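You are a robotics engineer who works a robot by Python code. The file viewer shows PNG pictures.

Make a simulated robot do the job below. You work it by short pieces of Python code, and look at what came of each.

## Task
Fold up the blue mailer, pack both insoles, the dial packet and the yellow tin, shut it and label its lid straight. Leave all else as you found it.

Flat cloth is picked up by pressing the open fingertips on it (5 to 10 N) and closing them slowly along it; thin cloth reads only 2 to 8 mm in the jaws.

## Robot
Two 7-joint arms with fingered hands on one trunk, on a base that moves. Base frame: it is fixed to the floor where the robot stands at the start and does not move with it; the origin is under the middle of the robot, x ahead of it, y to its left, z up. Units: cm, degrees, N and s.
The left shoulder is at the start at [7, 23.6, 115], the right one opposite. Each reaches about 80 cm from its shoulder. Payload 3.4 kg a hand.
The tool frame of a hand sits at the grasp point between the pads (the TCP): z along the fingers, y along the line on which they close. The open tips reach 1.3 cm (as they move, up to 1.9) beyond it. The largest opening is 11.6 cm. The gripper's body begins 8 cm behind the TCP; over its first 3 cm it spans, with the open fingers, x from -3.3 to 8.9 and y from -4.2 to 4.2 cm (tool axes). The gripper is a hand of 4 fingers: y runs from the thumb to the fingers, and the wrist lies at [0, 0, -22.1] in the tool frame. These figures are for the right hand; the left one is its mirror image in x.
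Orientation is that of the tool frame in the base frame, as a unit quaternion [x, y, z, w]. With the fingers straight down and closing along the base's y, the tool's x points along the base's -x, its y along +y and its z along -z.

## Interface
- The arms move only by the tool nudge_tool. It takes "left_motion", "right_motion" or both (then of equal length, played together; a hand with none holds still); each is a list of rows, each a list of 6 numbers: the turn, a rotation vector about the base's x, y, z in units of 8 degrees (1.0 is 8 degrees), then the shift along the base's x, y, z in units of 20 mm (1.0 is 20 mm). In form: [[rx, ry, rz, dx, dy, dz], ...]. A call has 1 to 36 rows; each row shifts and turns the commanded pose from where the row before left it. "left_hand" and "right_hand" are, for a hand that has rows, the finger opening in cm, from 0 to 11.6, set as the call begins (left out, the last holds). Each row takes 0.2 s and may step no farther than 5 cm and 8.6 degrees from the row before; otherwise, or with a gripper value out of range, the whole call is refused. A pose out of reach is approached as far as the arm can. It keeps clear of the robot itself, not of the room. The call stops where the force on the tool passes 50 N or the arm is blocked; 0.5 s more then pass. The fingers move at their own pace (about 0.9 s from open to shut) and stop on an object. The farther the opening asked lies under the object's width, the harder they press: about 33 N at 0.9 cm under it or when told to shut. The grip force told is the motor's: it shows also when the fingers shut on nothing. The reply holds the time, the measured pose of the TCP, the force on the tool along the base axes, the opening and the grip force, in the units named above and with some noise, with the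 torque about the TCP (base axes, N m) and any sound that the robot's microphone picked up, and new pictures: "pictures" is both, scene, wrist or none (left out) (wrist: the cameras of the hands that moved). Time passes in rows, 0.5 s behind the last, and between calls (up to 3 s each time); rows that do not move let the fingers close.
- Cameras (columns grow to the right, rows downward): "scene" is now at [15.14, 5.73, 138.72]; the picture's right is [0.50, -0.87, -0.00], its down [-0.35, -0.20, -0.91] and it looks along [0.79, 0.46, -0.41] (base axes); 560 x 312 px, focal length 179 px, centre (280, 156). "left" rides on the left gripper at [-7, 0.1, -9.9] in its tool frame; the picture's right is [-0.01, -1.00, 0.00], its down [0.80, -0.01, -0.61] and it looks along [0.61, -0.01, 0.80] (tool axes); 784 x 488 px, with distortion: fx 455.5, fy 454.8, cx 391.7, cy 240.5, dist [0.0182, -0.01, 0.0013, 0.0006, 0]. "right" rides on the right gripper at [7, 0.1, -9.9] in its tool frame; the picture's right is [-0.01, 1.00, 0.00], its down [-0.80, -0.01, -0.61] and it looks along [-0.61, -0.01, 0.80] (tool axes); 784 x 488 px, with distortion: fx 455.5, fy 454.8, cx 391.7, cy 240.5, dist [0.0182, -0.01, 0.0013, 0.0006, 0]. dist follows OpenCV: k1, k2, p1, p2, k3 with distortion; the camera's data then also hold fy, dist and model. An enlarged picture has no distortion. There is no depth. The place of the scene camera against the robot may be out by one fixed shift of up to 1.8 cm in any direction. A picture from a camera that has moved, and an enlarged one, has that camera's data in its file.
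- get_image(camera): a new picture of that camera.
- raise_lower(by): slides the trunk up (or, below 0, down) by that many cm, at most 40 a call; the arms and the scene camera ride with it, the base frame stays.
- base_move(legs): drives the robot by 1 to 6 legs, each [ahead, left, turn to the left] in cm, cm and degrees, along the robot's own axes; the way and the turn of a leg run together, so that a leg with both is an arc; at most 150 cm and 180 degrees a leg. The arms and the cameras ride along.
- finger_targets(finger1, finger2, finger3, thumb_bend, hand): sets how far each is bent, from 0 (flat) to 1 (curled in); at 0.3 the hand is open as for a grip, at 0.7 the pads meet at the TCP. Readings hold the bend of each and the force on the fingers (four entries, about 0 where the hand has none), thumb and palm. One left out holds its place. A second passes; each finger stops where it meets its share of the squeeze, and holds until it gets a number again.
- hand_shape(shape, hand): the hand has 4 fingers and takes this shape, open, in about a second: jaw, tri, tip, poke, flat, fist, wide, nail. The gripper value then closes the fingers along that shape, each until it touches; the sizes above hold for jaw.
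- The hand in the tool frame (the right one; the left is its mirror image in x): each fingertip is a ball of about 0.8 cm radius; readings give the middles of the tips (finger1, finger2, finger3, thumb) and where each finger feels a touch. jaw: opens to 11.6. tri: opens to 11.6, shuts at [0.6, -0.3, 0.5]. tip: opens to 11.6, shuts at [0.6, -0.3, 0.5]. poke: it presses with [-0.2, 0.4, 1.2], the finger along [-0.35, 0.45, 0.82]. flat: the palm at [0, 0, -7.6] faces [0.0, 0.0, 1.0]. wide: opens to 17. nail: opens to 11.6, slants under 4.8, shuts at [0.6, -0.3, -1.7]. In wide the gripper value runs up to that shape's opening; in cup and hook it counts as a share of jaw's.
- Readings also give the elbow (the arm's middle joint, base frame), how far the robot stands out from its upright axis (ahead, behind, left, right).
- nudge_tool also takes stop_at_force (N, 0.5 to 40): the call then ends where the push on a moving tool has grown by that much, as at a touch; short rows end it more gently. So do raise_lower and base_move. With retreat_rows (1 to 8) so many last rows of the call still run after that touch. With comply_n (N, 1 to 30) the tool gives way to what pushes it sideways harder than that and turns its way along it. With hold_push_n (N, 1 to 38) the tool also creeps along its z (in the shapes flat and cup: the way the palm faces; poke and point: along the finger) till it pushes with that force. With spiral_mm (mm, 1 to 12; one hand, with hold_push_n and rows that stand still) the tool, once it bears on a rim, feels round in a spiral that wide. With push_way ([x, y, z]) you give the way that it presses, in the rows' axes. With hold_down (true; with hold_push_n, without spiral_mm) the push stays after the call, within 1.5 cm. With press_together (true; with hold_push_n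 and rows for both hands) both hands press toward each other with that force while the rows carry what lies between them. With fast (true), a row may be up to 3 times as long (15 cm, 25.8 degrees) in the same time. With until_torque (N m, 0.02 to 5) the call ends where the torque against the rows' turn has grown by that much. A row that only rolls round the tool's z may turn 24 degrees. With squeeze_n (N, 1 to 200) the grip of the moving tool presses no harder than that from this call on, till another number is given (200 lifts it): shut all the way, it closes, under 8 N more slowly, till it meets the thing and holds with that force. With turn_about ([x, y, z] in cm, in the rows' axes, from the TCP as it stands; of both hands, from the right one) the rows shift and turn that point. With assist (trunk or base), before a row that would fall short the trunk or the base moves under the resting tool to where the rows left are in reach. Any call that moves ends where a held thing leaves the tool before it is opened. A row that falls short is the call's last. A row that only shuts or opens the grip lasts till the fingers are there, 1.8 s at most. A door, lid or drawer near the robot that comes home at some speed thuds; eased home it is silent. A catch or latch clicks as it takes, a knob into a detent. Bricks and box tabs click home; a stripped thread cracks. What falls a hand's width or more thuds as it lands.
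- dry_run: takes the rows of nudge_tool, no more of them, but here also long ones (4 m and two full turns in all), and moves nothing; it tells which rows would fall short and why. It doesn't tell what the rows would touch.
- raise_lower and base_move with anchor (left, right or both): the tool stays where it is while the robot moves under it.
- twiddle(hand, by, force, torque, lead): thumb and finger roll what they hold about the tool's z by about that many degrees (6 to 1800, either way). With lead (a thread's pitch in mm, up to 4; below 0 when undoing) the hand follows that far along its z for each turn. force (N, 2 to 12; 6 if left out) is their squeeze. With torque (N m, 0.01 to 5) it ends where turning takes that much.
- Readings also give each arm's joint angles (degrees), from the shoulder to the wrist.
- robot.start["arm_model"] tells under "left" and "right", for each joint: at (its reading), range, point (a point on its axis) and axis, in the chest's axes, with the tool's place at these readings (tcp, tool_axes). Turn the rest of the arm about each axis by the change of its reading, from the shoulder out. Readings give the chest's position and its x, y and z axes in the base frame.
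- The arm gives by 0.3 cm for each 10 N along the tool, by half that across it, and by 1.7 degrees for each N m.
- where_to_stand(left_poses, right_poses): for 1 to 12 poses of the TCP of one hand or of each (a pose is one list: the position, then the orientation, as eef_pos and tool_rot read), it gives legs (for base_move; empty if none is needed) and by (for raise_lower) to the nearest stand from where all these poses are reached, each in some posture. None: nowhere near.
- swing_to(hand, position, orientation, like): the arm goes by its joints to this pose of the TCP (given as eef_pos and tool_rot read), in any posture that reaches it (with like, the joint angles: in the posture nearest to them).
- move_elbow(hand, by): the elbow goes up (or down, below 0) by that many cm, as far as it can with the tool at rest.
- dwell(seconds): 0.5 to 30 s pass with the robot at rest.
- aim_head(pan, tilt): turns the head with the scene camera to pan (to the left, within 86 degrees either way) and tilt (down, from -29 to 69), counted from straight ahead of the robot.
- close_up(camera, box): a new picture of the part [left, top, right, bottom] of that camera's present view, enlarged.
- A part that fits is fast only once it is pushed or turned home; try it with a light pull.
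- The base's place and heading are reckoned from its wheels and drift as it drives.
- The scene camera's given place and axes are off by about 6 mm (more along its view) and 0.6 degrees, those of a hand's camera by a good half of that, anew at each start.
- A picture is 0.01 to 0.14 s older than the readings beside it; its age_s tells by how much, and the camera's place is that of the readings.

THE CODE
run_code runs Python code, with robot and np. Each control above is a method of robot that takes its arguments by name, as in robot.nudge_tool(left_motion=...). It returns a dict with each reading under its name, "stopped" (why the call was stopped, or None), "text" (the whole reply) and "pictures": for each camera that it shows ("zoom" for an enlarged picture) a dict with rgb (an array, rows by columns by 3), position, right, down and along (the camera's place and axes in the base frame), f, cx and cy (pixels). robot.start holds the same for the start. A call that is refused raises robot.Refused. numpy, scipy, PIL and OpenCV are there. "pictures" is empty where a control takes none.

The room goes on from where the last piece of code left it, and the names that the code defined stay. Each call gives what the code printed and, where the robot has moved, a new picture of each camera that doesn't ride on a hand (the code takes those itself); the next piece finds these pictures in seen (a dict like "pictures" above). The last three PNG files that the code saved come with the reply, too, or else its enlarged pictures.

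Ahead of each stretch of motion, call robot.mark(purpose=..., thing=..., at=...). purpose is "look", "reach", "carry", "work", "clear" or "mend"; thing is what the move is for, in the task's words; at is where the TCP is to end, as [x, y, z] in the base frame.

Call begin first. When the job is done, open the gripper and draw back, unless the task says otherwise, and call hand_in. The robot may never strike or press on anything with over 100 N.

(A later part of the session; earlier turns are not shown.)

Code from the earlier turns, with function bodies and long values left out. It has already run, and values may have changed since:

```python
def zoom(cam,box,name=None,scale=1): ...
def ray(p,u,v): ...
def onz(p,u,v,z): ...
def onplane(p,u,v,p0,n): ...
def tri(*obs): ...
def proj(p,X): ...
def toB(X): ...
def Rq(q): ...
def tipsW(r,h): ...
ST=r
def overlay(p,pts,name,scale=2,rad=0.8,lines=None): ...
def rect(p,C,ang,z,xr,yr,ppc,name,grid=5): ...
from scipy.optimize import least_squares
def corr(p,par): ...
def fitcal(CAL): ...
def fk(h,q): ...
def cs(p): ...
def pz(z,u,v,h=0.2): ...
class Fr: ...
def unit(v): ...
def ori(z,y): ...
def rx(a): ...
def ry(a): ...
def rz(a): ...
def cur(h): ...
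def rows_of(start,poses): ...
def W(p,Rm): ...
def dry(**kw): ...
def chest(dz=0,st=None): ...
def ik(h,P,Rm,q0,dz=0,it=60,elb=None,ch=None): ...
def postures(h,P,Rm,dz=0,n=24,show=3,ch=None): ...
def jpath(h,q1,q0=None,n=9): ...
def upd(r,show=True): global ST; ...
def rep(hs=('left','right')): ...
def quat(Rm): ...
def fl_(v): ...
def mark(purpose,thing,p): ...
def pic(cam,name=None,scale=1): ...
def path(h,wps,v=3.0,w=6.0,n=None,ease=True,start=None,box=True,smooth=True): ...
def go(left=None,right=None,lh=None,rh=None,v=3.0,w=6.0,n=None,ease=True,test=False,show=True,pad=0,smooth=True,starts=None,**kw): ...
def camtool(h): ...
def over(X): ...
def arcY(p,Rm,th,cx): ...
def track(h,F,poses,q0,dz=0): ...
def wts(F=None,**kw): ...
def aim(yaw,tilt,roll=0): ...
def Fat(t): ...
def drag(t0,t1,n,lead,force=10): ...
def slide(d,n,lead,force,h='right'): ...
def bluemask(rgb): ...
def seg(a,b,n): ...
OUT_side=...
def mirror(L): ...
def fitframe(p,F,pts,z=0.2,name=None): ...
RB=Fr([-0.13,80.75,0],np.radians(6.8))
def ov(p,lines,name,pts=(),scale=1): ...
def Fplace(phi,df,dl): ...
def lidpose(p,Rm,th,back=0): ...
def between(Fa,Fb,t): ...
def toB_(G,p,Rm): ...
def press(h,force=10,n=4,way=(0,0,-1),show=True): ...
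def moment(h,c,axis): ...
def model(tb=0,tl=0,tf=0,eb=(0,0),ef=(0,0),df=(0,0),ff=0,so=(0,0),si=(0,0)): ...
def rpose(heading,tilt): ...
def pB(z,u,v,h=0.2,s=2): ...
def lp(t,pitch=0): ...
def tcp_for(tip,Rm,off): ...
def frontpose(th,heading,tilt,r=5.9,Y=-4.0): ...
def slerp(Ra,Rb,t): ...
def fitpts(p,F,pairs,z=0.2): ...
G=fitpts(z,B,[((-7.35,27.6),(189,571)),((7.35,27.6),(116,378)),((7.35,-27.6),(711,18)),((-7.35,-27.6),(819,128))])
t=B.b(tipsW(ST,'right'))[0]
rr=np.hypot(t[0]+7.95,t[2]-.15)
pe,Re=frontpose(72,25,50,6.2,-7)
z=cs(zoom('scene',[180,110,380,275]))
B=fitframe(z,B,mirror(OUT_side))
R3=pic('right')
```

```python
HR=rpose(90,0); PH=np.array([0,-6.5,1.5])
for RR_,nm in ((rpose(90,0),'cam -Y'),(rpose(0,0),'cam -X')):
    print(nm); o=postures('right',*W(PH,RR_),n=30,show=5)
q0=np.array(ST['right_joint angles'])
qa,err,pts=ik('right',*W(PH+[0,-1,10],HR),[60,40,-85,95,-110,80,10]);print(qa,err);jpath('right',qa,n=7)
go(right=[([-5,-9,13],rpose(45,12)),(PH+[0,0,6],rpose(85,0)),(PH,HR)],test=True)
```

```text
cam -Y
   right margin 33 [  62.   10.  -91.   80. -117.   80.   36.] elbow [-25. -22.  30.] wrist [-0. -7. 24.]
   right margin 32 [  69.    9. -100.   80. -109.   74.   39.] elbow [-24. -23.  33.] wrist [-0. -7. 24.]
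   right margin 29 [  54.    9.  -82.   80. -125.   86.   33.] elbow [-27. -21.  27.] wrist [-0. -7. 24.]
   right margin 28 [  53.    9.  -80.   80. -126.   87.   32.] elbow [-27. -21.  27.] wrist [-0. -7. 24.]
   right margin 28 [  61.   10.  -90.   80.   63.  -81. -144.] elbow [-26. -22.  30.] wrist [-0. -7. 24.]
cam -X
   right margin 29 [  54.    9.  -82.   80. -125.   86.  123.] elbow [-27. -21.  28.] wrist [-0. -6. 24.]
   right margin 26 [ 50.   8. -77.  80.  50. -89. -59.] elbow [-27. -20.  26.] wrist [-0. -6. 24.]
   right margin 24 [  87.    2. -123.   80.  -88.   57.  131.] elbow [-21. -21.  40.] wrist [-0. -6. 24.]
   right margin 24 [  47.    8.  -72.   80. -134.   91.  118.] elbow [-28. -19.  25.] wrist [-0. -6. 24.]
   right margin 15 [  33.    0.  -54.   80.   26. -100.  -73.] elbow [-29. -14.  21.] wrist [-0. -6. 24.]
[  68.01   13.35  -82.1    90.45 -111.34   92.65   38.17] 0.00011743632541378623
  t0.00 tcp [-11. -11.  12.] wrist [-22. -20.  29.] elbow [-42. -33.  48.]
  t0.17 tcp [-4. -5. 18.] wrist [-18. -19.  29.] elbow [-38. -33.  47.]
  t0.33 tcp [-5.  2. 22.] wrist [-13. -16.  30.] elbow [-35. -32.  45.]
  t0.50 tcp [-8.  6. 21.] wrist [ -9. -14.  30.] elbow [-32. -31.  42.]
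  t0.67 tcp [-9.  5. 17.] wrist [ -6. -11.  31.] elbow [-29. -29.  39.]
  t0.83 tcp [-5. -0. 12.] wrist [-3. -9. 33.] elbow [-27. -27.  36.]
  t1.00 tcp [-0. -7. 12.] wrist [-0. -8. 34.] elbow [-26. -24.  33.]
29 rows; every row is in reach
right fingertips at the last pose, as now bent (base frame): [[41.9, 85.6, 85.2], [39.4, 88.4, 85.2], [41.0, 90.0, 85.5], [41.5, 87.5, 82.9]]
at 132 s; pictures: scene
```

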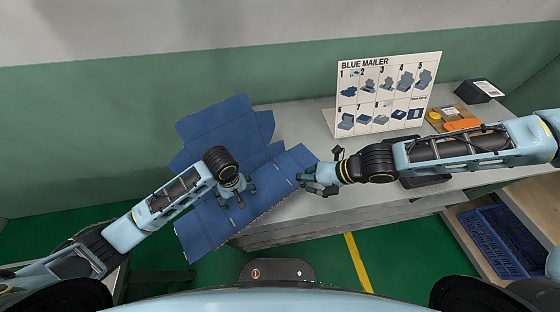

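```python
mark('reach','blue mailer floor',PH)
upd(robot.hand_shape(shape='jaw',hand='right'),False)
go(right=[([-5,-9,13.5],rpose(60,15)),(PH+[-0.3,0,8],rpose(88,1)),(PH+[0,0,0.35],HR)],w=7.5,show=False)
mark('work','blue mailer floor',PH)
press('right',22)
z=cs(zoom('scene',[160,110,360,275]));B=fitframe(z,B,OUT_side);ov(z,model(tb=77,tf=77),'a.png',scale=2)
R3=pic('right');ov(R3,model(tb=77,tf=77)[:7],'b.png')
```

```text
t 139.2 stopped: None | chest z 125.45
left tcp [2.11 6.14 1.4 ] z [ 0.01  0.   -1.  ] y [-0.12 -0.99 -0.  ] F [ 1.1  -2.17 18.8 ] gap 8.61 grip 0.3 ff [1.3, 3.5, 0.0, 0.1, 13.7, 0.1] q [  17.   32.  -46.  113.   34. -100.   -8.]
right tcp [ 0.23 -6.3   1.2 ] z [ 0. -0. -1.] y [-1.  0. -0.] F [-1.24 -1.86 22.8 ] gap 11.63 grip 0.0 ff [5.3, 6.9, 5.2, 0.1, 5.5, 0.0] q [  86.    2. -122.   79.   92.  -57. -138.]
   > left_touch: [[-2.09, 5.59, 1.24], [1.76, 5.42, 1.32], -, [-1.79, -5.44, 1.32]]
   > right_touch: [[1.94, 6.67, 1.02], [-1.92, 6.71, 0.97], [-1.95, -6.64, 0.93], [1.82, -6.67, 1.12]]
   > right joints allow a turn about the tool's z of: [310.0, -30.0]
shift [ 0.01  0.06 -0.04] median px 0.3 | in B0 [-9.38 12.16  0.  ] 36.6
at 139 s; pictures: scene, a.png, b.png
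```

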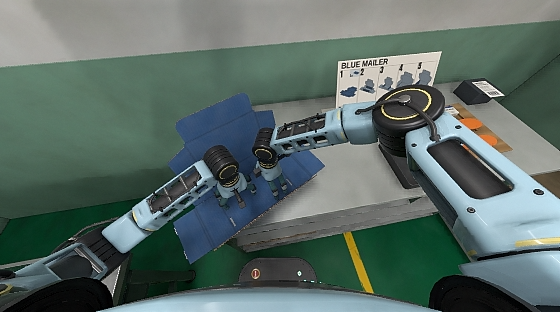

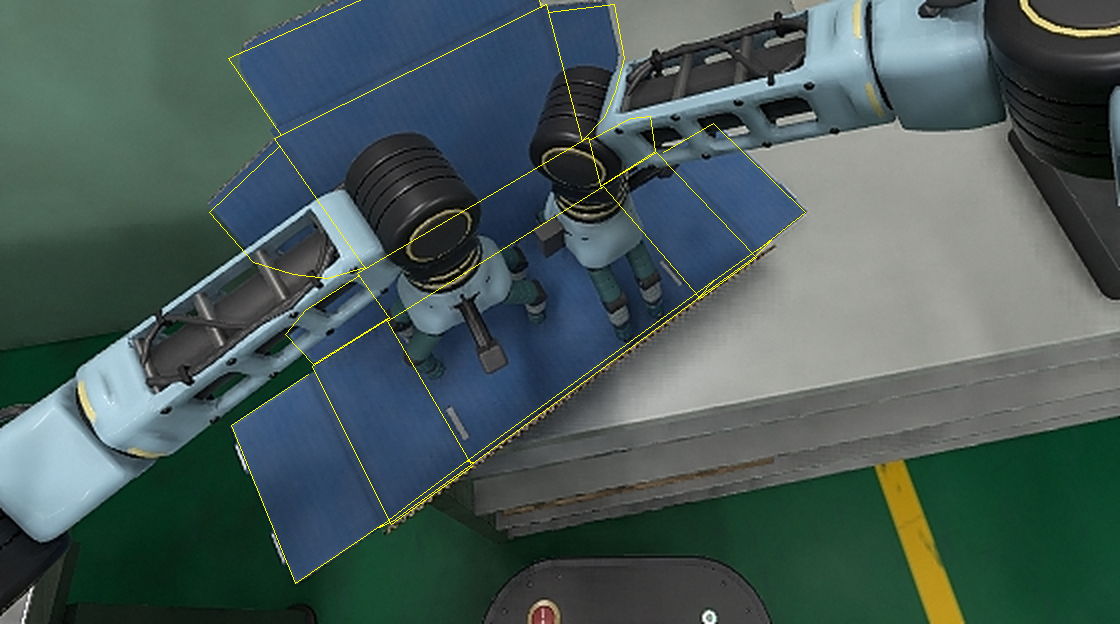

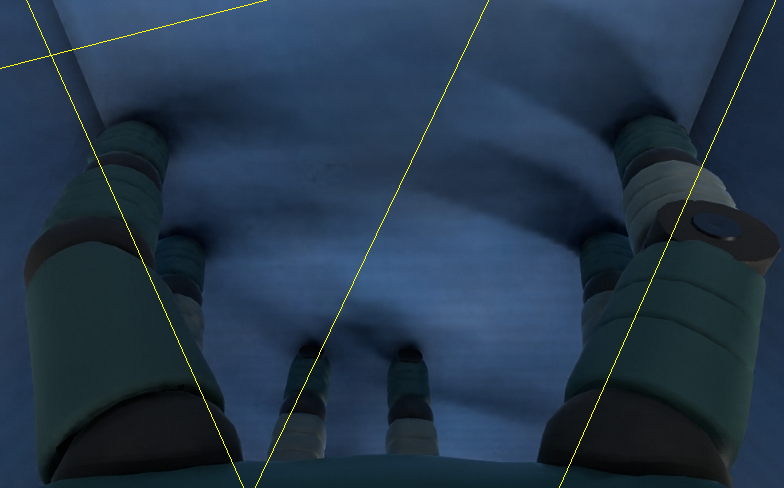

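```python
def earball(e,fb,side=1,r=5.6,Z=4.6,rest=75.,Me=7.5,kw=0.45):
    """centre of the pushing fingertip for ear angle e; fb=+1 back, -1 front"""
    er=np.radians(e);tw=rest;h=4.
    for _ in range(20):
        t=np.radians(tw);w=np.array([np.cos(t),0,np.sin(t)]);m=np.array([-np.sin(t),0,np.cos(t)])
        u=np.cos(er)*np.array([0,1,0])+np.sin(er)*m;n=np.sin(er)*np.array([0,1,0])-np.cos(er)*m
        c=np.array([7.95,12.25,0.15])+r*u+0.9*n;h=(Z-c[2])/w[2]
        tw=0.5*tw+0.5*min(92,rest+Me/r*h*np.cos(er)/kw)
    return (c+h*w)*np.array([fb,side,1])
GE=ori([0,-np.cos(np.radians(40)),-np.sin(np.radians(40))],[1,0,0])
def earpose(ball,fb,Rm=None,xo=-1.9,half=5.05):
    Rm=GE if Rm is None else Rm
    return tcp_for(ball,Rm,[xo,fb*half*np.sign(Rm[0,1]),0.42]),Rm
for e in (0,30,60,90,120,148): print(e,earball(e,1),earpose(earball(e,1),1)[0])
RLc=B.R.T@cur('left')[1]
wayL=[([2.0,6.6,3.6],RLc),([1.0,14,5.0],slerp(RLc,GE,0.45)),([1.6,21.5,4.5],slerp(RLc,GE,0.9)),earpose([10.4,22.3,4.8],1),earpose([11.2,20.4,4.6],1),earpose([11.0,18.0,4.6],1)]
sweepB=[earpose(earball(e,1),1) for e in (0,25,50,75,100,125,148)]
go(left=wayL,test=True,w=7.5)
print(dry(left=[W(*x) for x in wayL+sweepB+[earpose([3.5,22,4.8],1),earpose([-11,22,4.6],-1),earpose([-11,18,4.6],-1)]+[earpose(earball(e,-1),-1) for e in (0,50,100,148)]])['text'])
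```

```text
0 [ 8.98 17.85  4.6 ] [ 3.93 19.39  3.41]
30 [ 6.22 17.55  4.6 ] [ 1.17 19.09  3.41]
60 [ 4.22 15.83  4.6 ] [-0.83 17.37  3.41]
90 [ 3.34 13.15  4.6 ] [-1.71 14.69  3.41]
120 [ 3.89 10.23  4.6 ] [-1.16 11.77  3.41]
148 [5.8  7.98 4.6 ] [0.75 9.52 3.41]
20 rows; every row is in reach
left fingertips at the last pose, as now bent (base frame): [[32.3, 113.4, 86.1], [30.5, 115.0, 83.2], [23.2, 107.9, 83.1], [25.1, 106.4, 86.0]]
every row is in reach
left fingertips at the last pose, as now bent (base frame): [[34.4, 101.5, 86.1], [32.6, 103.1, 83.2], [25.3, 96.1, 83.1], [27.2, 94.6, 86.0]]
at 139 s; pictures: scene
```

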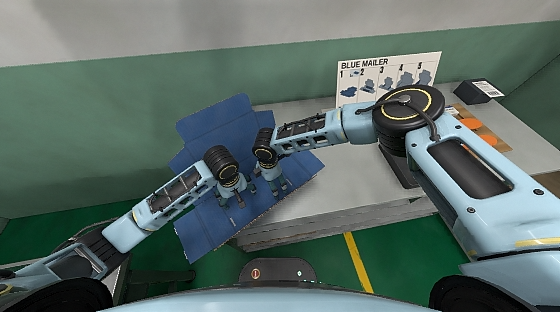

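```python
mark('reach','blue mailer left back ear',wayL[-1][0])
go(left=wayL,w=7.5)
L3=pic('left');ov(L3,model(tb=75,tf=75)[:7],'b.png',tipsW(ST,'left'))
z=cs(zoom('scene',[150,150,290,250]));ov(z,model(tb=75,tf=75),'a.png',tipsW(ST,'left'),scale=2)
```

```text
t 140.2 stopped: stopped in row 3 (left hand): the held thing left the tool; the commanded pose is now the measured one | chest z 125.28
left tcp [2.05 6.57 2.46] z [ 0. -0. -1.] y [-0.11 -0.99  0.  ] F [ 0.5  -0.06 -0.3 ] gap 9.01 grip 0.0 ff [0.0, 0.0, 0.1, 0.0, 0.0, 0.1] q [  17.   33.  -45.  116.   36. -102.   -7.]
right tcp [ 0.27 -6.36  1.16] z [ 0.01  0.   -1.  ] y [-1.    0.   -0.01] F [-2.1  -1.03 23.3 ] gap 11.47 grip 0.1 ff [7.0, 4.6, 6.3, 0.0, 4.5, 0.0] q [  86.    2. -122.   80.   91.  -57. -138.]
   > right_touch: [[1.92, 6.66, 0.99], [-1.98, 6.64, 1.0], [-1.91, -6.59, 1.01], [1.91, -6.58, 1.02]]
   > left joints allow a turn about the tool's z of: [180.0, -180.0]
   > stopped in row 3 (left hand): the held thing left the tool; the commanded pose is now the measured one
at 140 s; pictures: scene, b.png, a.png
```

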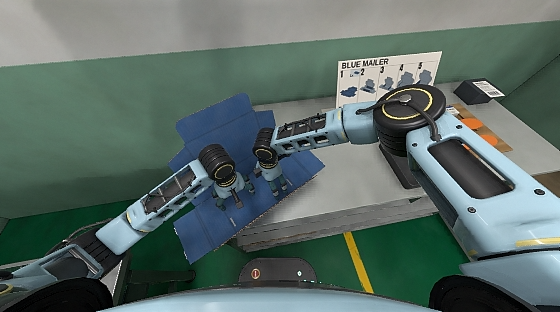

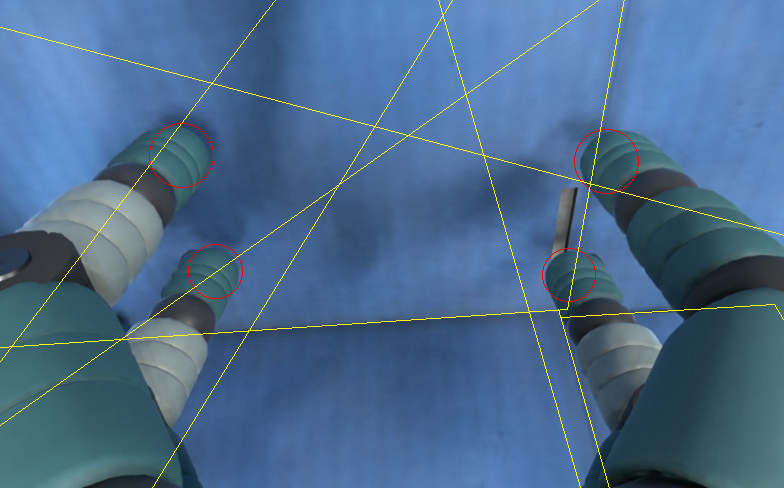

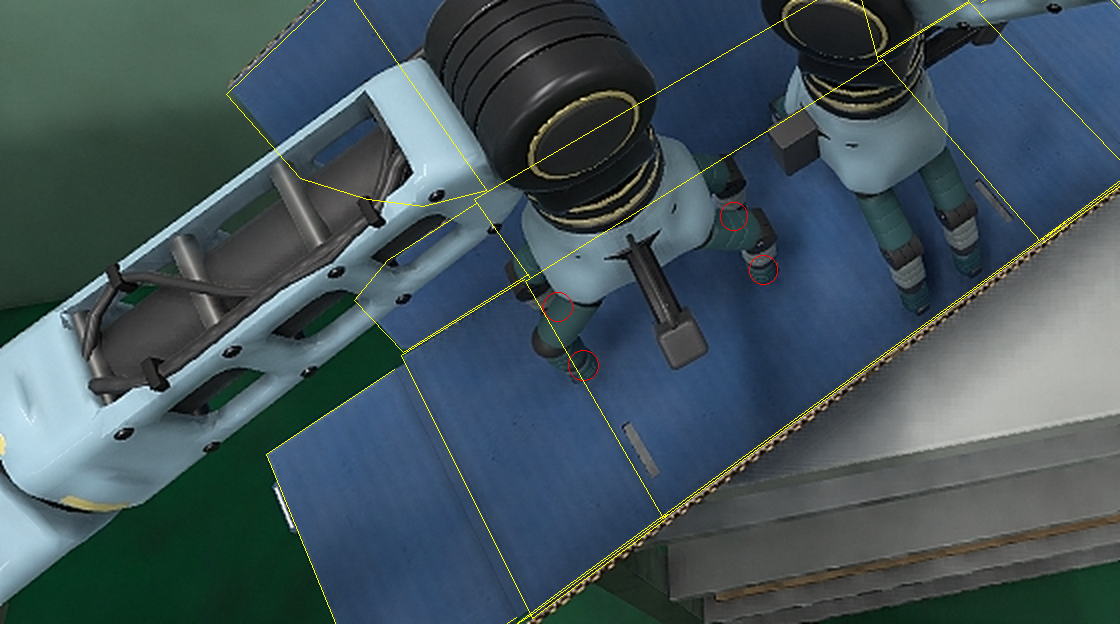

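```python
go(left=wayL[1:],w=7.5,lh=8.5)
L3=pic('left');ov(L3,model(tb=75,tf=75)[:7],'b.png',tipsW(ST,'left'))
z=cs(zoom('scene',[150,150,290,250]));ov(z,model(tb=75,tf=75),'a.png',tipsW(ST,'left'),scale=2)
```

```text
t 144.7 stopped: None | chest z 125.34
left tcp [ 5.88 19.84  3.24] z [ 0.   -0.76 -0.65] y [1. 0. 0.] F [-0.51  0.48  0.1 ] gap 8.46 grip 0.0 ff [0.1, 0.0, 0.0, 0.0, 0.1, 0.0] q [-46.  26.  22. 121.  82. -60.  15.]
right tcp [ 0.17 -6.29  1.07] z [-0. -0. -1.] y [-1.  0.  0.] F [-3.33 -3.04 23.1 ] gap 11.54 grip 0.0 ff [5.1, 7.2, 6.2, 0.0, 4.5, 0.1] q [  86.    2. -122.   79.   92.  -57. -138.]
   > right_touch: [[1.84, 6.55, 1.06], [-1.86, 6.56, 0.92], [-1.83, -6.61, 1.01], [1.99, -6.61, 0.97]]
   > left joints allow a turn about the tool's z of: [180.0, -160.0]
at 145 s; pictures: scene, b.png, a.png
```

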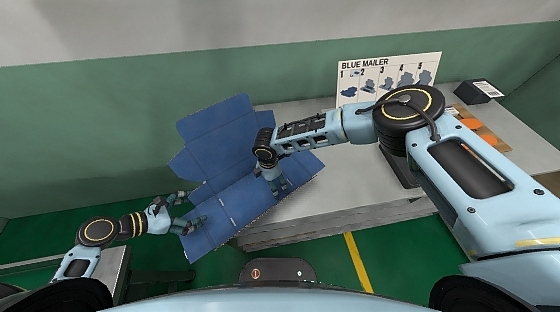

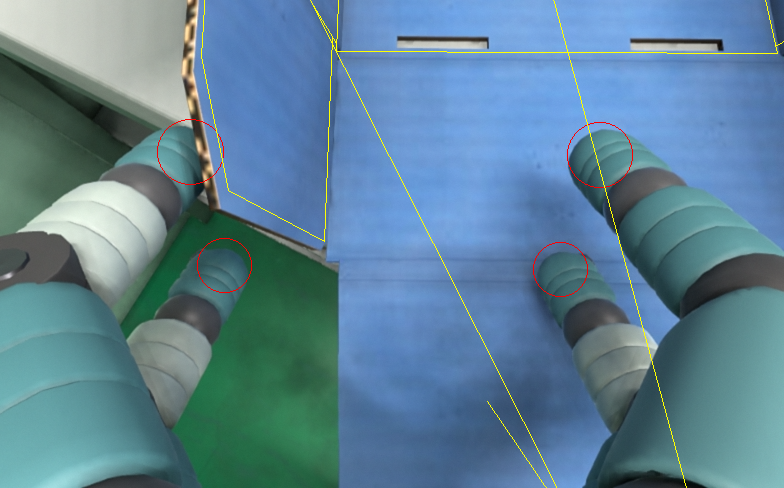

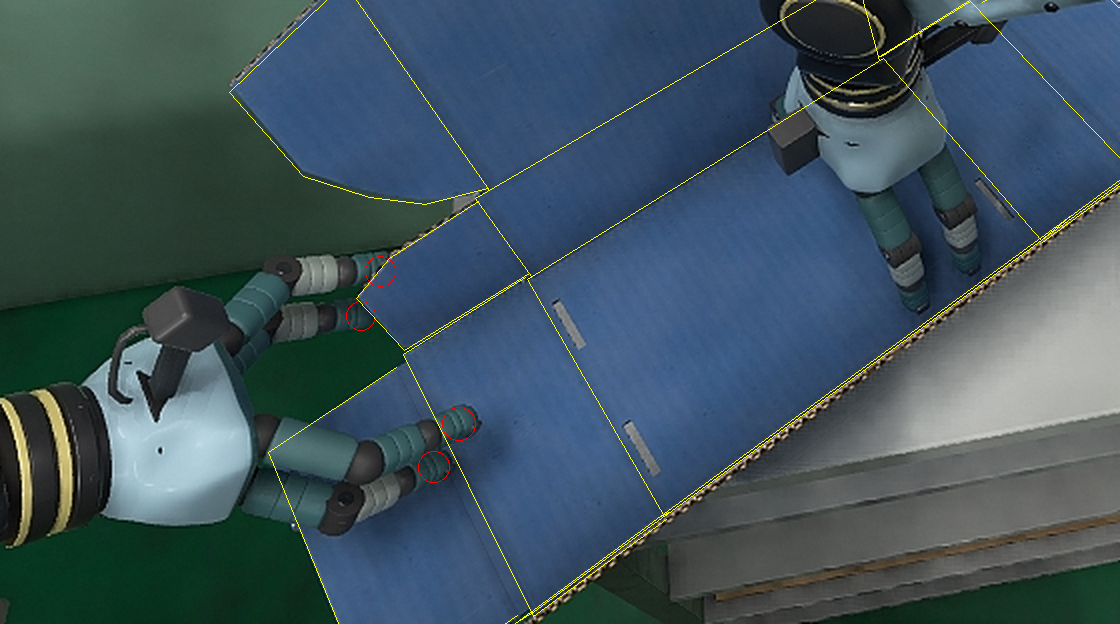

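```python
mark('work','blue mailer left back ear',sweepB[-1][0])
go(left=sweepB,v=1.3,pad=2)
L3=pic('left');ov(L3,model(tb=66,tf=75,eb=(148,0))[5:6],'b.png',tipsW(ST,'left'))
z=cs(zoom('scene',[170,150,290,230]));ov(z,model(tb=66,tf=75,eb=(148,0)),'a.png',tipsW(ST,'left'),scale=2)
```

```text
t 148.9 stopped: None | chest z 125.34
left tcp [0.72 9.5  3.61] z [-0.   -0.77 -0.64] y [ 1. -0.  0.] F [-1.34  0.04  0.1 ] gap 8.51 grip 0.0 ff [0.5, 0.0, 0.1, 0.0, 0.1, 0.0] q [-39.  18.   4. 128.  58. -57.  31.]
right tcp [ 0.19 -6.28  1.09] z [ 0. -0. -1.] y [-1.  0. -0.] F [-2.   -2.38 21.7 ] gap 11.58 grip 0.1 ff [7.3, 4.6, 6.0, 0.0, 4.4, 0.1] q [  86.    2. -122.   79.   91.  -57. -138.]
   > left_touch: [[-2.23, 5.69, 1.14], -, -, -]
   > right_touch: [[1.86, 6.61, 1.03], [-1.88, 6.6, 1.0], [-1.83, -6.63, 1.1], [1.89, -6.59, 1.08]]
   > left joints allow a turn about the tool's z of: [360.0, -100.0]
at 149 s; pictures: scene, b.png, a.png
```

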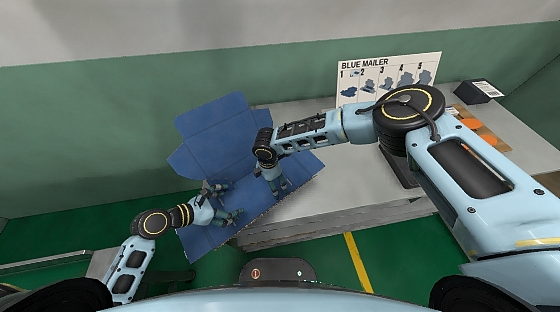

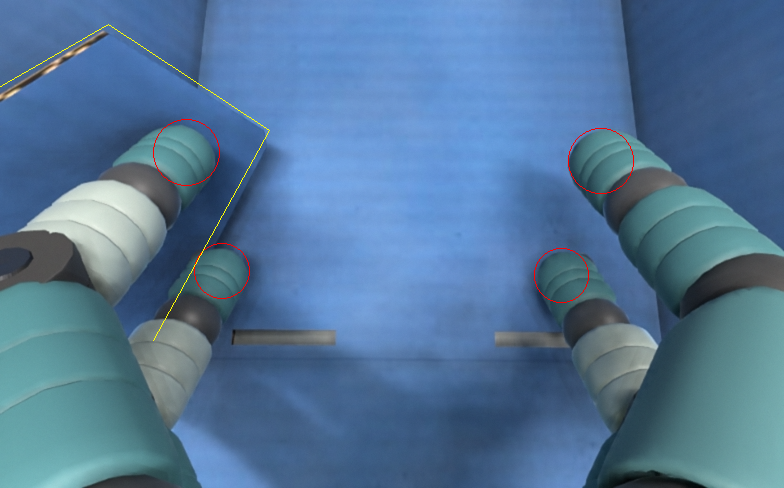

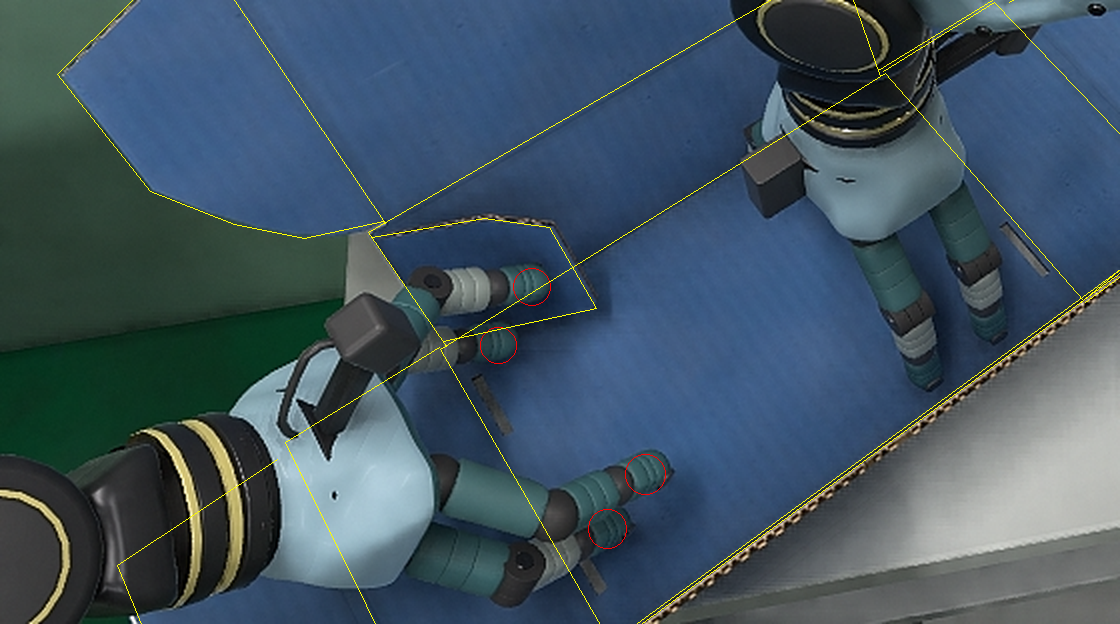

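```python
wayL=[earpose([4.8,11.5,4.6],1),earpose([4.3,16.5,4.7],1),earpose([-7.0,21.7,4.8],-1),earpose([-10.4,22.4,4.8],-1),earpose([-11.4,20.4,4.6],-1),earpose([-11.1,17.8,4.6],-1)]
mark('reach','blue mailer left front ear',wayL[-1][0])
go(left=wayL,v=2.2)
L3=pic('left');ov(L3,model(tb=75,tf=75,eb=(90,0))[5:7],'b.png',tipsW(ST,'left'))
z=cs(zoom('scene',[160,150,300,270]));ov(z,model(tb=75,tf=75,eb=(90,0)),'a.png',tipsW(ST,'left'),scale=2)
```

```text
t 152.1 stopped: None | chest z 125.26
left tcp [-6.16 19.28  3.27] z [ 0.   -0.76 -0.65] y [1.   0.01 0.  ] F [0.78 0.09 0.  ] gap 8.48 grip 0.0 ff [0.0, 0.0, 0.0, 0.0, 0.0, 0.1] q [-59.  -8.  22. 135.  67. -70.   0.]
right tcp [ 0.17 -6.27  1.12] z [ 0.  0. -1.] y [-1.  0.  0.] F [-0.27 -0.85 23.1 ] gap 11.61 grip 0.1 ff [5.9, 6.5, 5.1, 0.0, 4.4, 0.0] q [  86.    2. -122.   79.   92.  -58. -138.]
   > right_touch: [[1.91, 6.6, 1.07], [-1.92, 6.6, 1.06], [-1.89, -6.6, 1.09], [1.8, -6.64, 1.05]]
   > left joints allow a turn about the tool's z of: [180.0, -30.0]
at 152 s; pictures: scene, b.png, a.png
```

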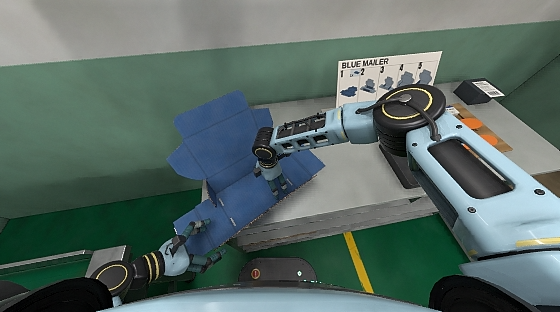

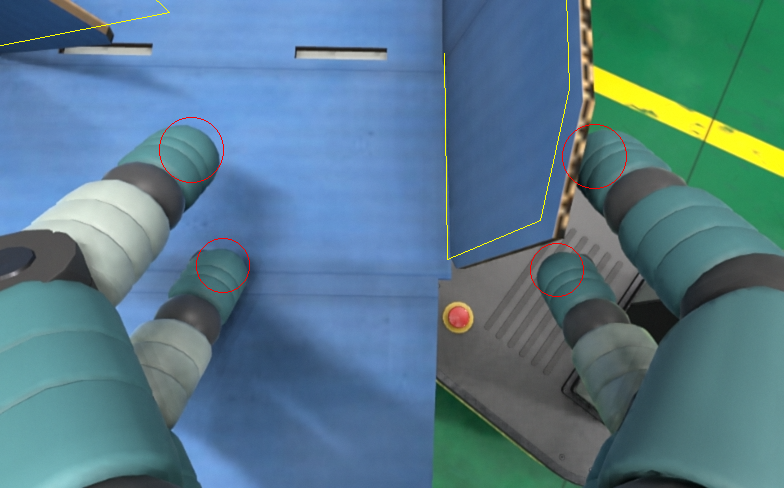

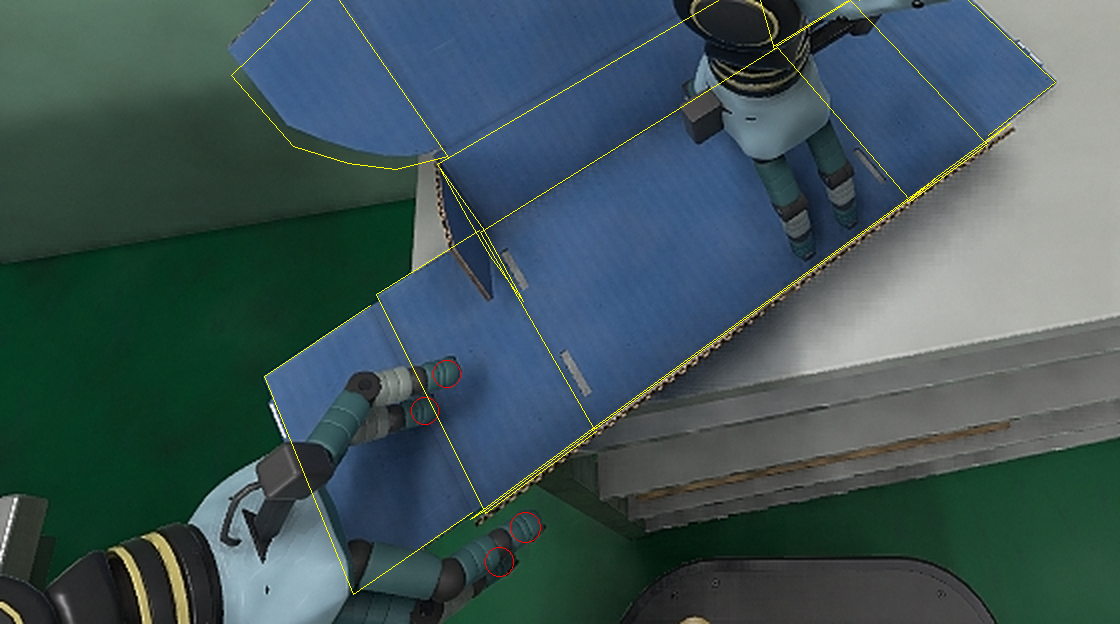

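```python
sweepF=[earpose(earball(e,-1,rest=73),-1) for e in (0,25,50,75,100,125,150)]
mark('work','blue mailer left front ear',sweepF[-1][0])
go(left=sweepF,v=1.3,pad=1)
L3=pic('left');ov(L3,model(tb=66,tf=65,eb=(135,0),ef=(150,0))[5:7],'b.png')
z=cs(zoom('scene',[170,150,290,250]));ov(z,model(tb=66,tf=65,eb=(135,0),ef=(150,0)),'a.png',scale=2)
def chain(s,f,side=1):
    """elbow, end of the strip and direction of the inner panel, in (Y,Z)"""
    d=lambda a:np.array([np.cos(np.radians(a)),np.sin(np.radians(a))])
    H1=np.array([12.55,0.15])+7.35*d(s);H2=H1+0.6*d(s+f/2)
    return H1,H2,d(s+f)
def sidepinch(s,f,hand_abs,depth=2.2,side=1):
    H1,H2,u=chain(s,f);c=H2+(7.1-depth)*u
    Rm=aim(-90*side,90-hand_abs,0 if side==1 else 180) if side==1 else None
    return np.array([0,c[0]*side,c[1]])-Rm[:,2]*0.45,Rm
PHS=[(0,0,8),(2,15,30),(4,35,52),(6,60,76),(8,85,97),(10,108,106),(30,95,105),(50,75,103),(72,52,101)]
for dz in (0,7):
    track('left',B,[sidepinch(*x) for x in PHS],[-45,20,25,100,100,-80,-80],dz);print()
```

```text
t 156.1 stopped: None | chest z 125.2
left tcp [-1.06  9.3   3.5 ] z [-0.   -0.77 -0.64] y [ 1. -0.  0.] F [1.06 0.09 0.5 ] gap 8.4 grip 0.0 ff [0.3, 0.0, 0.0, 0.0, 0.6, 0.0] q [-39.  -3.  10. 130.  51. -70.  18.]
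right tcp [ 0.16 -6.27  1.09] z [ 0. -0. -1.] y [-1.  0. -0.] F [-1.53 -1.16 22.4 ] gap 11.6 grip 0.1 ff [5.0, 6.8, 5.0, 0.0, 5.1, 0.0] q [  86.    2. -122.   79.   92.  -57. -138.]
   > left_touch: [[-2.33, 5.59, 1.34], -, -, [-2.27, -5.62, 1.18]]
   > right_touch: [[1.92, 6.59, 0.99], [-1.9, 6.6, 0.99], [-1.94, -6.56, 1.13], [1.74, -6.56, 1.12]]
   > left joints allow a turn about the tool's z of: [360.0, -20.0]
    [-0.  25.8  0.2] [ -41.    9.   32.   88.  114.  -86. -121.] err 0.0 m 25 elbow [-25.  46.  21.]
    [-0.  25.6  2.2] [ -54.   11.   32.  115.   98.  -70. -101.] err 0.0 m 12 elbow [-28.  49.  25.]
    [-0.  24.5  4.3] [-61.  20.  29. 136.  70. -63. -68.] err 0.0 m 5 elbow [-26.  53.  29.]
    [-0.  22.4  6.2] [-46.  35.  13. 144.  41. -86. -30.] err 2.6 m 0 elbow [-17.  53.  26.]
    [ 0.  19.9  7. ] [  -9.   42.  -20.  139.   35. -115.   -8.] err 0.0 m 0 elbow [-6. 46. 22.]
    [ 0.  17.6  6.7] [  21.   48.  -50.  130.   49. -115.   10.] err 0.0 m 0 elbow [ 3. 42. 25.]
    [ 0.  16.1  8.9] [  29.   48.  -55.  131.   56. -115.   14.] err 0.0 m 0 elbow [ 5. 40. 26.]
    [ 0.  14.4 10.8] [  35.   47.  -57.  131.   60. -115.   17.] err 0.0 m 0 elbow [ 6. 39. 27.]
    [ 0.  11.9 12.2] [  40.   44.  -59.  129.   63. -115.   19.] err 0.0 m 0 elbow [ 7. 37. 28.]

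    [-0.  25.8  0.2] [ -30.   12.   28.   65.  112.  -89. -133.] err 0.0 m 26 elbow [-20.  44.  26.]
    [-0.  25.6  2.2] [ -46.   12.   26.   99.   97.  -68. -111.] err 0.0 m 20 elbow [-25.  48.  30.]
    [-0.  24.5  4.3] [-55.  19.  21. 122.  68. -58. -76.] err 0.0 m 11 elbow [-25.  51.  33.]
    [-0.  22.4  6.2] [-44.  25.   7. 135.  32. -80. -41.] err 0.0 m 9 elbow [-20.  50.  30.]
    [ 0.  19.9  7. ] [ -20.   25.  -15.  129.   14. -108.  -26.] err 0.0 m 7 elbow [-14.  44.  26.]
    [ 0.  17.6  6.7] [  -5.   27.  -30.  120.   16. -115.  -16.] err 1.0 m 0 elbow [-9. 41. 25.]
    [ 0.  16.1  8.9] [   6.   36.  -40.  122.   31. -115.   -3.] err 0.3 m 0 elbow [-3. 41. 27.]
    [ 0.  14.4 10.8] [  13.   38.  -45.  123.   38. -115.    2.] err 0.0 m 0 elbow [-1. 40. 28.]
    [ 0.  11.9 12.2] [  19.   36.  -48.  122.   41. -115.    5.] err 0.0 m 0 elbow [ 1. 38. 29.]
at 156 s; pictures: scene, b.png, a.png
```

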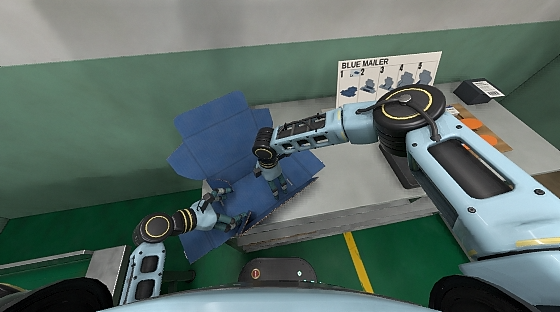

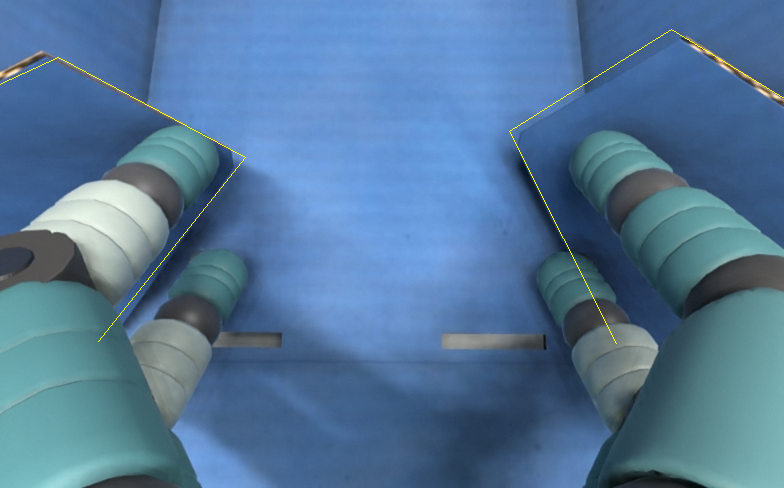

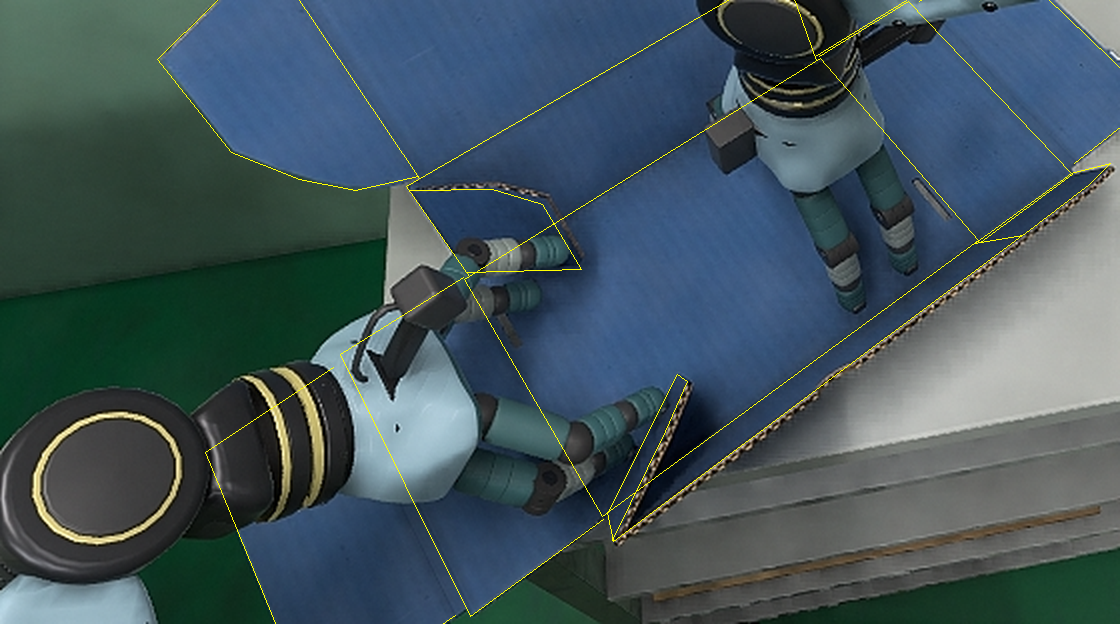

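```python
pS,RS=sidepinch(0,0,8)
wayL=[([-0.5,14,3.5],GE),([0,22,4.3],slerp(GE,RS,0.1)),([0,29.5,4.0],slerp(GE,RS,0.55)),([0,31.8,1.6],slerp(GE,RS,0.95)),([0,30.5,0.8],RS)]
mark('reach','blue mailer left side',pS)
go(left=wayL,w=7.5,show=False);print(ST['stopped'])
upd(robot.raise_lower(by=10,anchor='both'))
L3=pic('left');ov(L3,model(tb=70,tf=70,eb=(77,0),ef=(77,0))[5:10],'b.png',tipsW(ST,'left'))
z=cs(zoom('scene',[170,150,330,290]));B=fitframe(z,B,mirror(OUT_side));ov(z,model(tb=70,tf=70,eb=(77,0),ef=(77,0)),'a.png',scale=2)
```

```text
None
t 163.0 stopped: None | chest z 135.22
left tcp [ 0.18 30.59  0.74] z [ 0.   -0.99 -0.14] y [ 0.   -0.14  0.99] F [-0.14 -0.    0.4 ] gap 8.4 grip 0.0 ff [0.0, 0.0, 0.0, 0.1, 0.1, 0.0] q [ -21.   15.   37.   44.  103. -100. -142.]
right tcp [ 0.19 -6.24  1.12] z [ 0.  0. -1.] y [-1. -0. -0.] F [-2.8  -1.47 22.9 ] gap 11.6 grip 0.0 ff [4.3, 6.7, 6.4, 0.0, 5.6, 0.0] q [  71.   -5. -127.   59.   89.  -51. -146.]
   > right_touch: [[1.9, 6.59, 1.09], [-1.89, 6.57, 1.14], [-1.91, -6.61, 1.11], [1.69, -6.62, 1.13]]
shift [-0.03 -0.07 -0.04] median px 0.39 | in B0 [-9.36 12.09  0.  ] 36.57
at 163 s; pictures: scene, b.png, a.png
```

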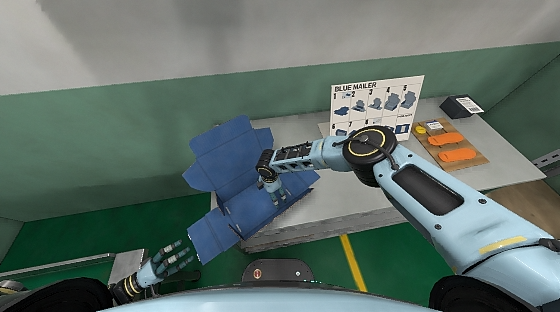

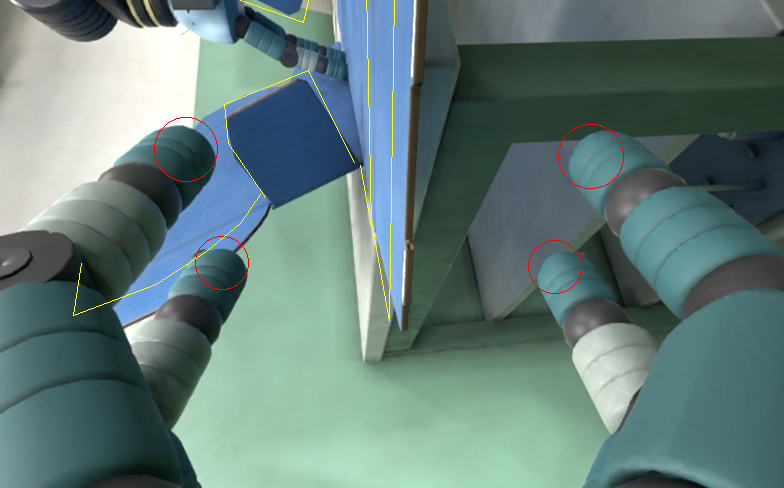

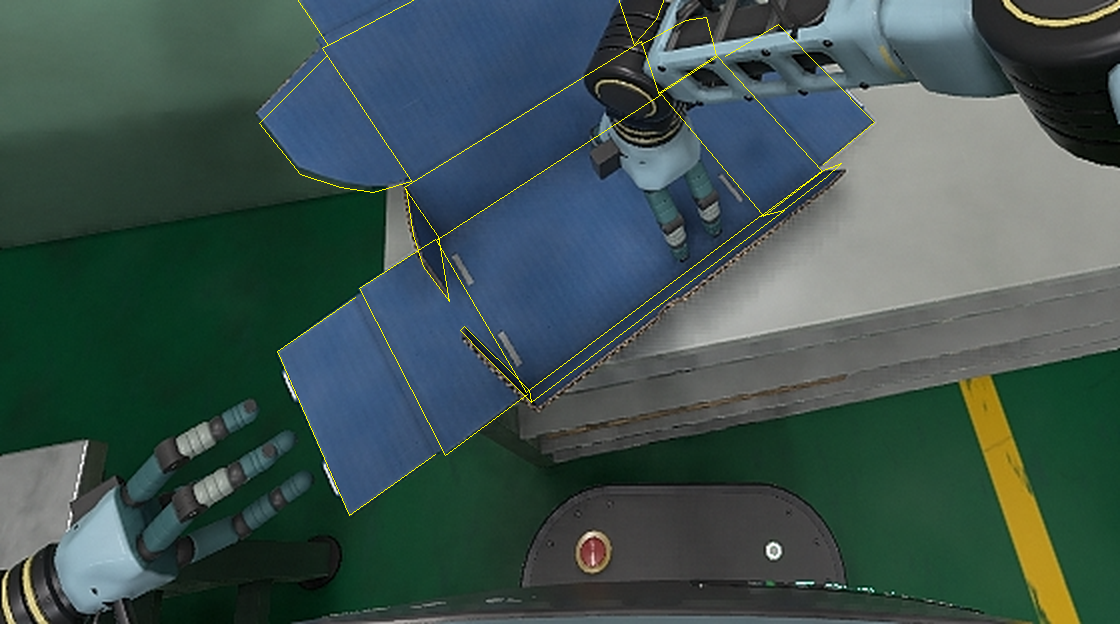

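```python
PHS=[(1,14,34),(2,32,56),(4,55,76),(6,80,92),(9,104,100),(28,90,101),(48,72,101),(70,52,100)]
print(dry(left=[W(pS,RS)]+[W(*sidepinch(*x)) for x in PHS])['text'])
mark('reach','blue mailer left side',pS)
go(left=[(pS-[0,0,0.1],RS)],lh=3.0,v=1.6,show=False)
go(left=[(pS-[0,0,0.1],RS)],lh=0,n=1,pad=5,squeeze_n=16)
L3=pic('left','b.png')
```

```text
every row is in reach
left fingertips at the last pose, as now bent (base frame): [[30.5, 96.4, 93.1], [33.2, 99.1, 93.1], [26.4, 106.2, 94.9], [23.7, 103.6, 95.0]]
t 166.5 stopped: None | chest z 135.23
left tcp [ 0.27 25.84  0.17] z [-0.   -0.99 -0.14] y [-0.01 -0.14  0.99] F [-0.47 -1.07  0.4 ] gap 0.14 grip 16.2 ff [12.0, 8.2, 9.3, 0.0, 10.5, 0.0] q [ -21.   10.   35.   51.  101.  -95. -140.]
right tcp [ 0.24 -6.06  1.04] z [ 0. -0. -1.] y [-1. -0. -0.] F [-1.73 -1.66 23.6 ] gap 11.59 grip 0.1 ff [4.9, 7.7, 5.2, 0.1, 5.4, 0.1] q [  71.   -5. -127.   59.   89.  -51. -146.]
   > left_touch: [[-1.92, -0.02, 0.51], [1.86, 0.04, 0.31], [1.84, -0.29, 0.25], [-1.8, -0.32, 0.28]]
   > right_touch: [[1.93, 6.6, 1.07], [-2.01, 6.65, 1.06], [-1.83, -6.55, 1.0], [1.86, -6.66, 1.11]]
   > left joints allow a turn about the tool's z of: [30.0, -320.0]
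at 167 s; pictures: scene, b.png
```

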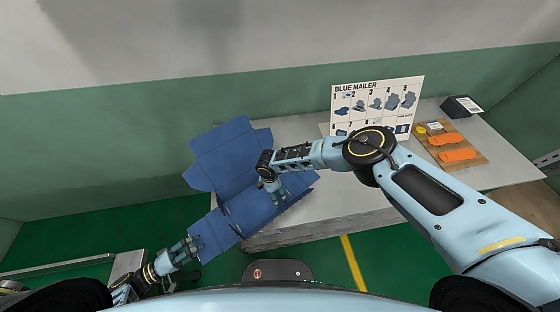

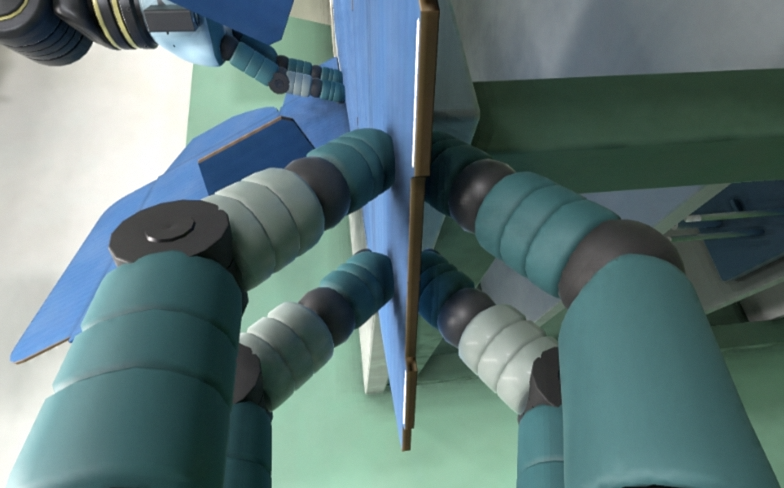

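```python
PHS=[(1,14,34),(2,32,56),(5,55,77),(9,80,93),(15,102,100),(32,88,101),(50,72,101),(70,52,100)]
mark('work','blue mailer left side',sidepinch(*PHS[-1])[0])
go(left=[sidepinch(*x) for x in PHS[:3]],v=1.2,w=6,pad=1)
L3=pic('left');ov(L3,model(so=(5,0),si=(55,0))[8:10],'b.png')
z=cs(zoom('scene',[170,170,290,280]));ov(z,model(tb=68,tf=67,eb=(77,0),ef=(77,0),so=(5,0),si=(55,0)),'a.png',scale=2)
```

```text
t 170.2 stopped: None | chest z 135.26
left tcp [-0.13 23.13  5.85] z [-0.   -0.22 -0.97] y [-0.   -0.97  0.22] F [1.94 1.74 0.9 ] gap 0.14 grip 15.6 ff [19.3, 12.4, 16.0, 0.0, 16.4, 0.1] q [-40.   2.  12. 129.  20. -83. -62.]
right tcp [ 0.19 -6.08  1.13] z [ 0.01 -0.   -1.  ] y [-1.   -0.   -0.01] F [-2.53 -0.62 21.8 ] gap 11.56 grip 0.1 ff [6.3, 4.9, 6.9, 0.0, 4.3, 0.0] q [  71.   -5. -127.   59.   89.  -51. -146.]
   > left_touch: [[-1.93, -0.02, 0.55], [1.94, -0.2, 0.44], [1.9, -0.56, 0.26], [-1.81, -0.48, 0.31]]
   > right_touch: [[1.91, 6.54, 0.99], [-1.9, 6.65, 1.02], [-1.82, -6.58, 1.07], [1.75, -6.54, 1.09]]
   > left joints allow a turn about the tool's z of: [170.0, -30.0]
at 170 s; pictures: scene, b.png, a.png
```

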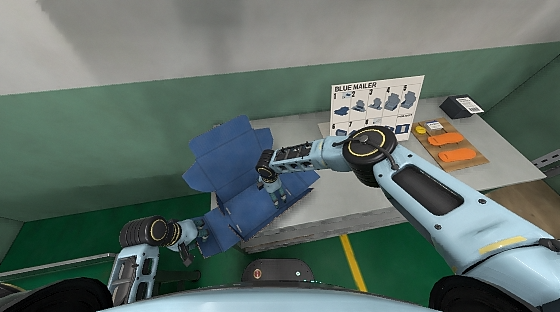

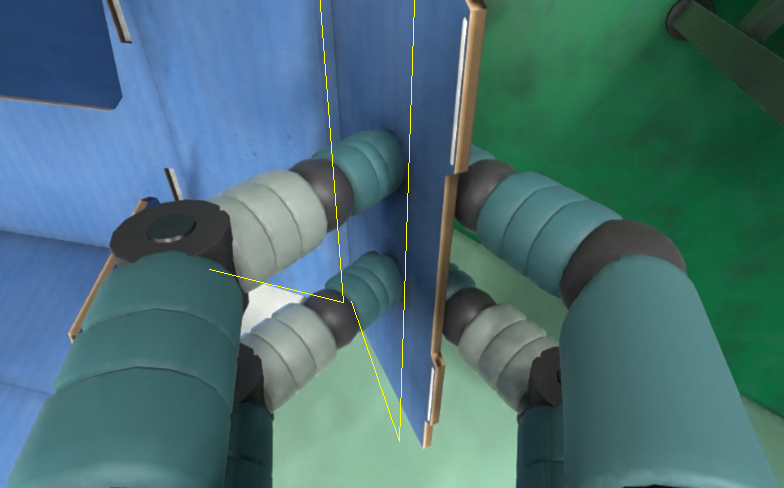

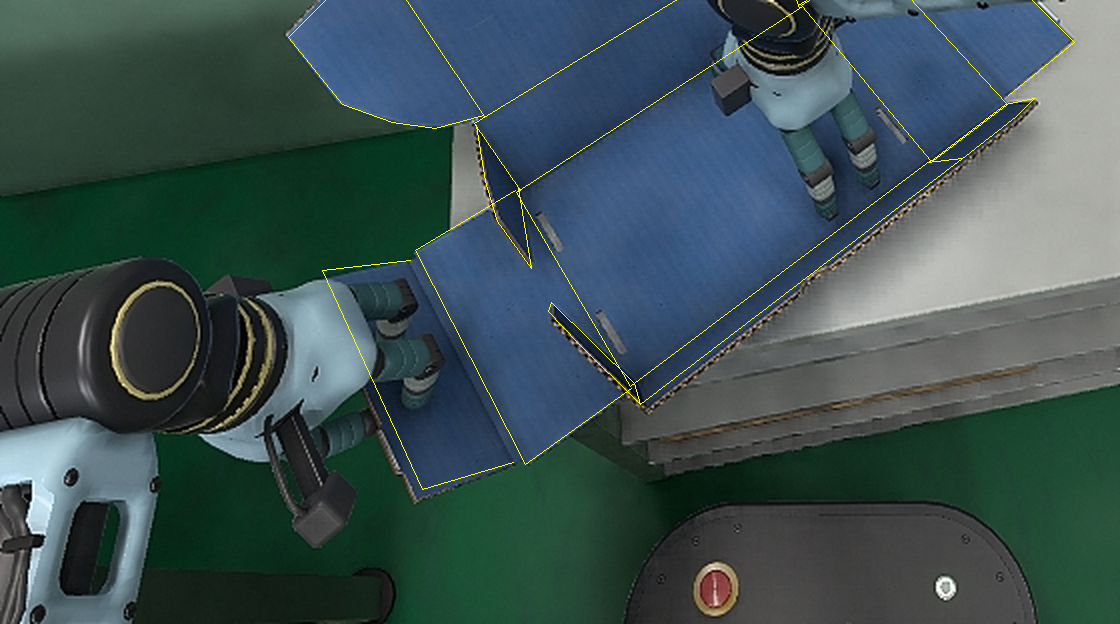

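```python
go(left=[sidepinch(*x) for x in PHS[3:]],v=1.3,w=6,pad=1)
L3=pic('left');ov(L3,model(so=(70,0),si=(52,0))[8:10],'b.png')
z=cs(zoom('scene',[170,170,290,280]));ov(z,model(tb=68,tf=67,eb=(77,0),ef=(77,0),so=(70,0),si=(52,0)),'a.png',scale=2)
```

```text
t 175.6 stopped: None | chest z 135.33
left tcp [-0.06 12.38 12.06] z [ 0.    0.18 -0.98] y [ 0.   -0.98 -0.18] F [0.96 1.44 0.5 ] gap 0.22 grip 15.8 ff [16.2, 12.4, 14.6, 0.1, 15.8, 0.1] q [  32.   44.  -66.  120.   48. -101.   14.]
right tcp [ 0.22 -6.04  1.18] z [ 0.  0. -1.] y [-1. -0.  0.] F [-3.06  0.99 19.5 ] gap 11.58 grip 0.0 ff [4.6, 5.3, 4.3, 0.0, 6.0, 0.1] q [  71.   -5. -127.   59.   89.  -51. -146.]
   > left_touch: [[-1.95, 0.18, 0.31], [1.84, 0.17, 0.24], [1.86, -0.08, 0.39], [-1.8, -0.16, 0.5]]
   > right_touch: [[1.91, 6.54, 1.08], [-1.89, 6.5, 1.01], [-1.93, -6.61, 1.07], [1.76, -6.63, 1.05]]
   > left joints allow a turn about the tool's z of: [200.0, -180.0]
at 176 s; pictures: scene, b.png, a.png
```

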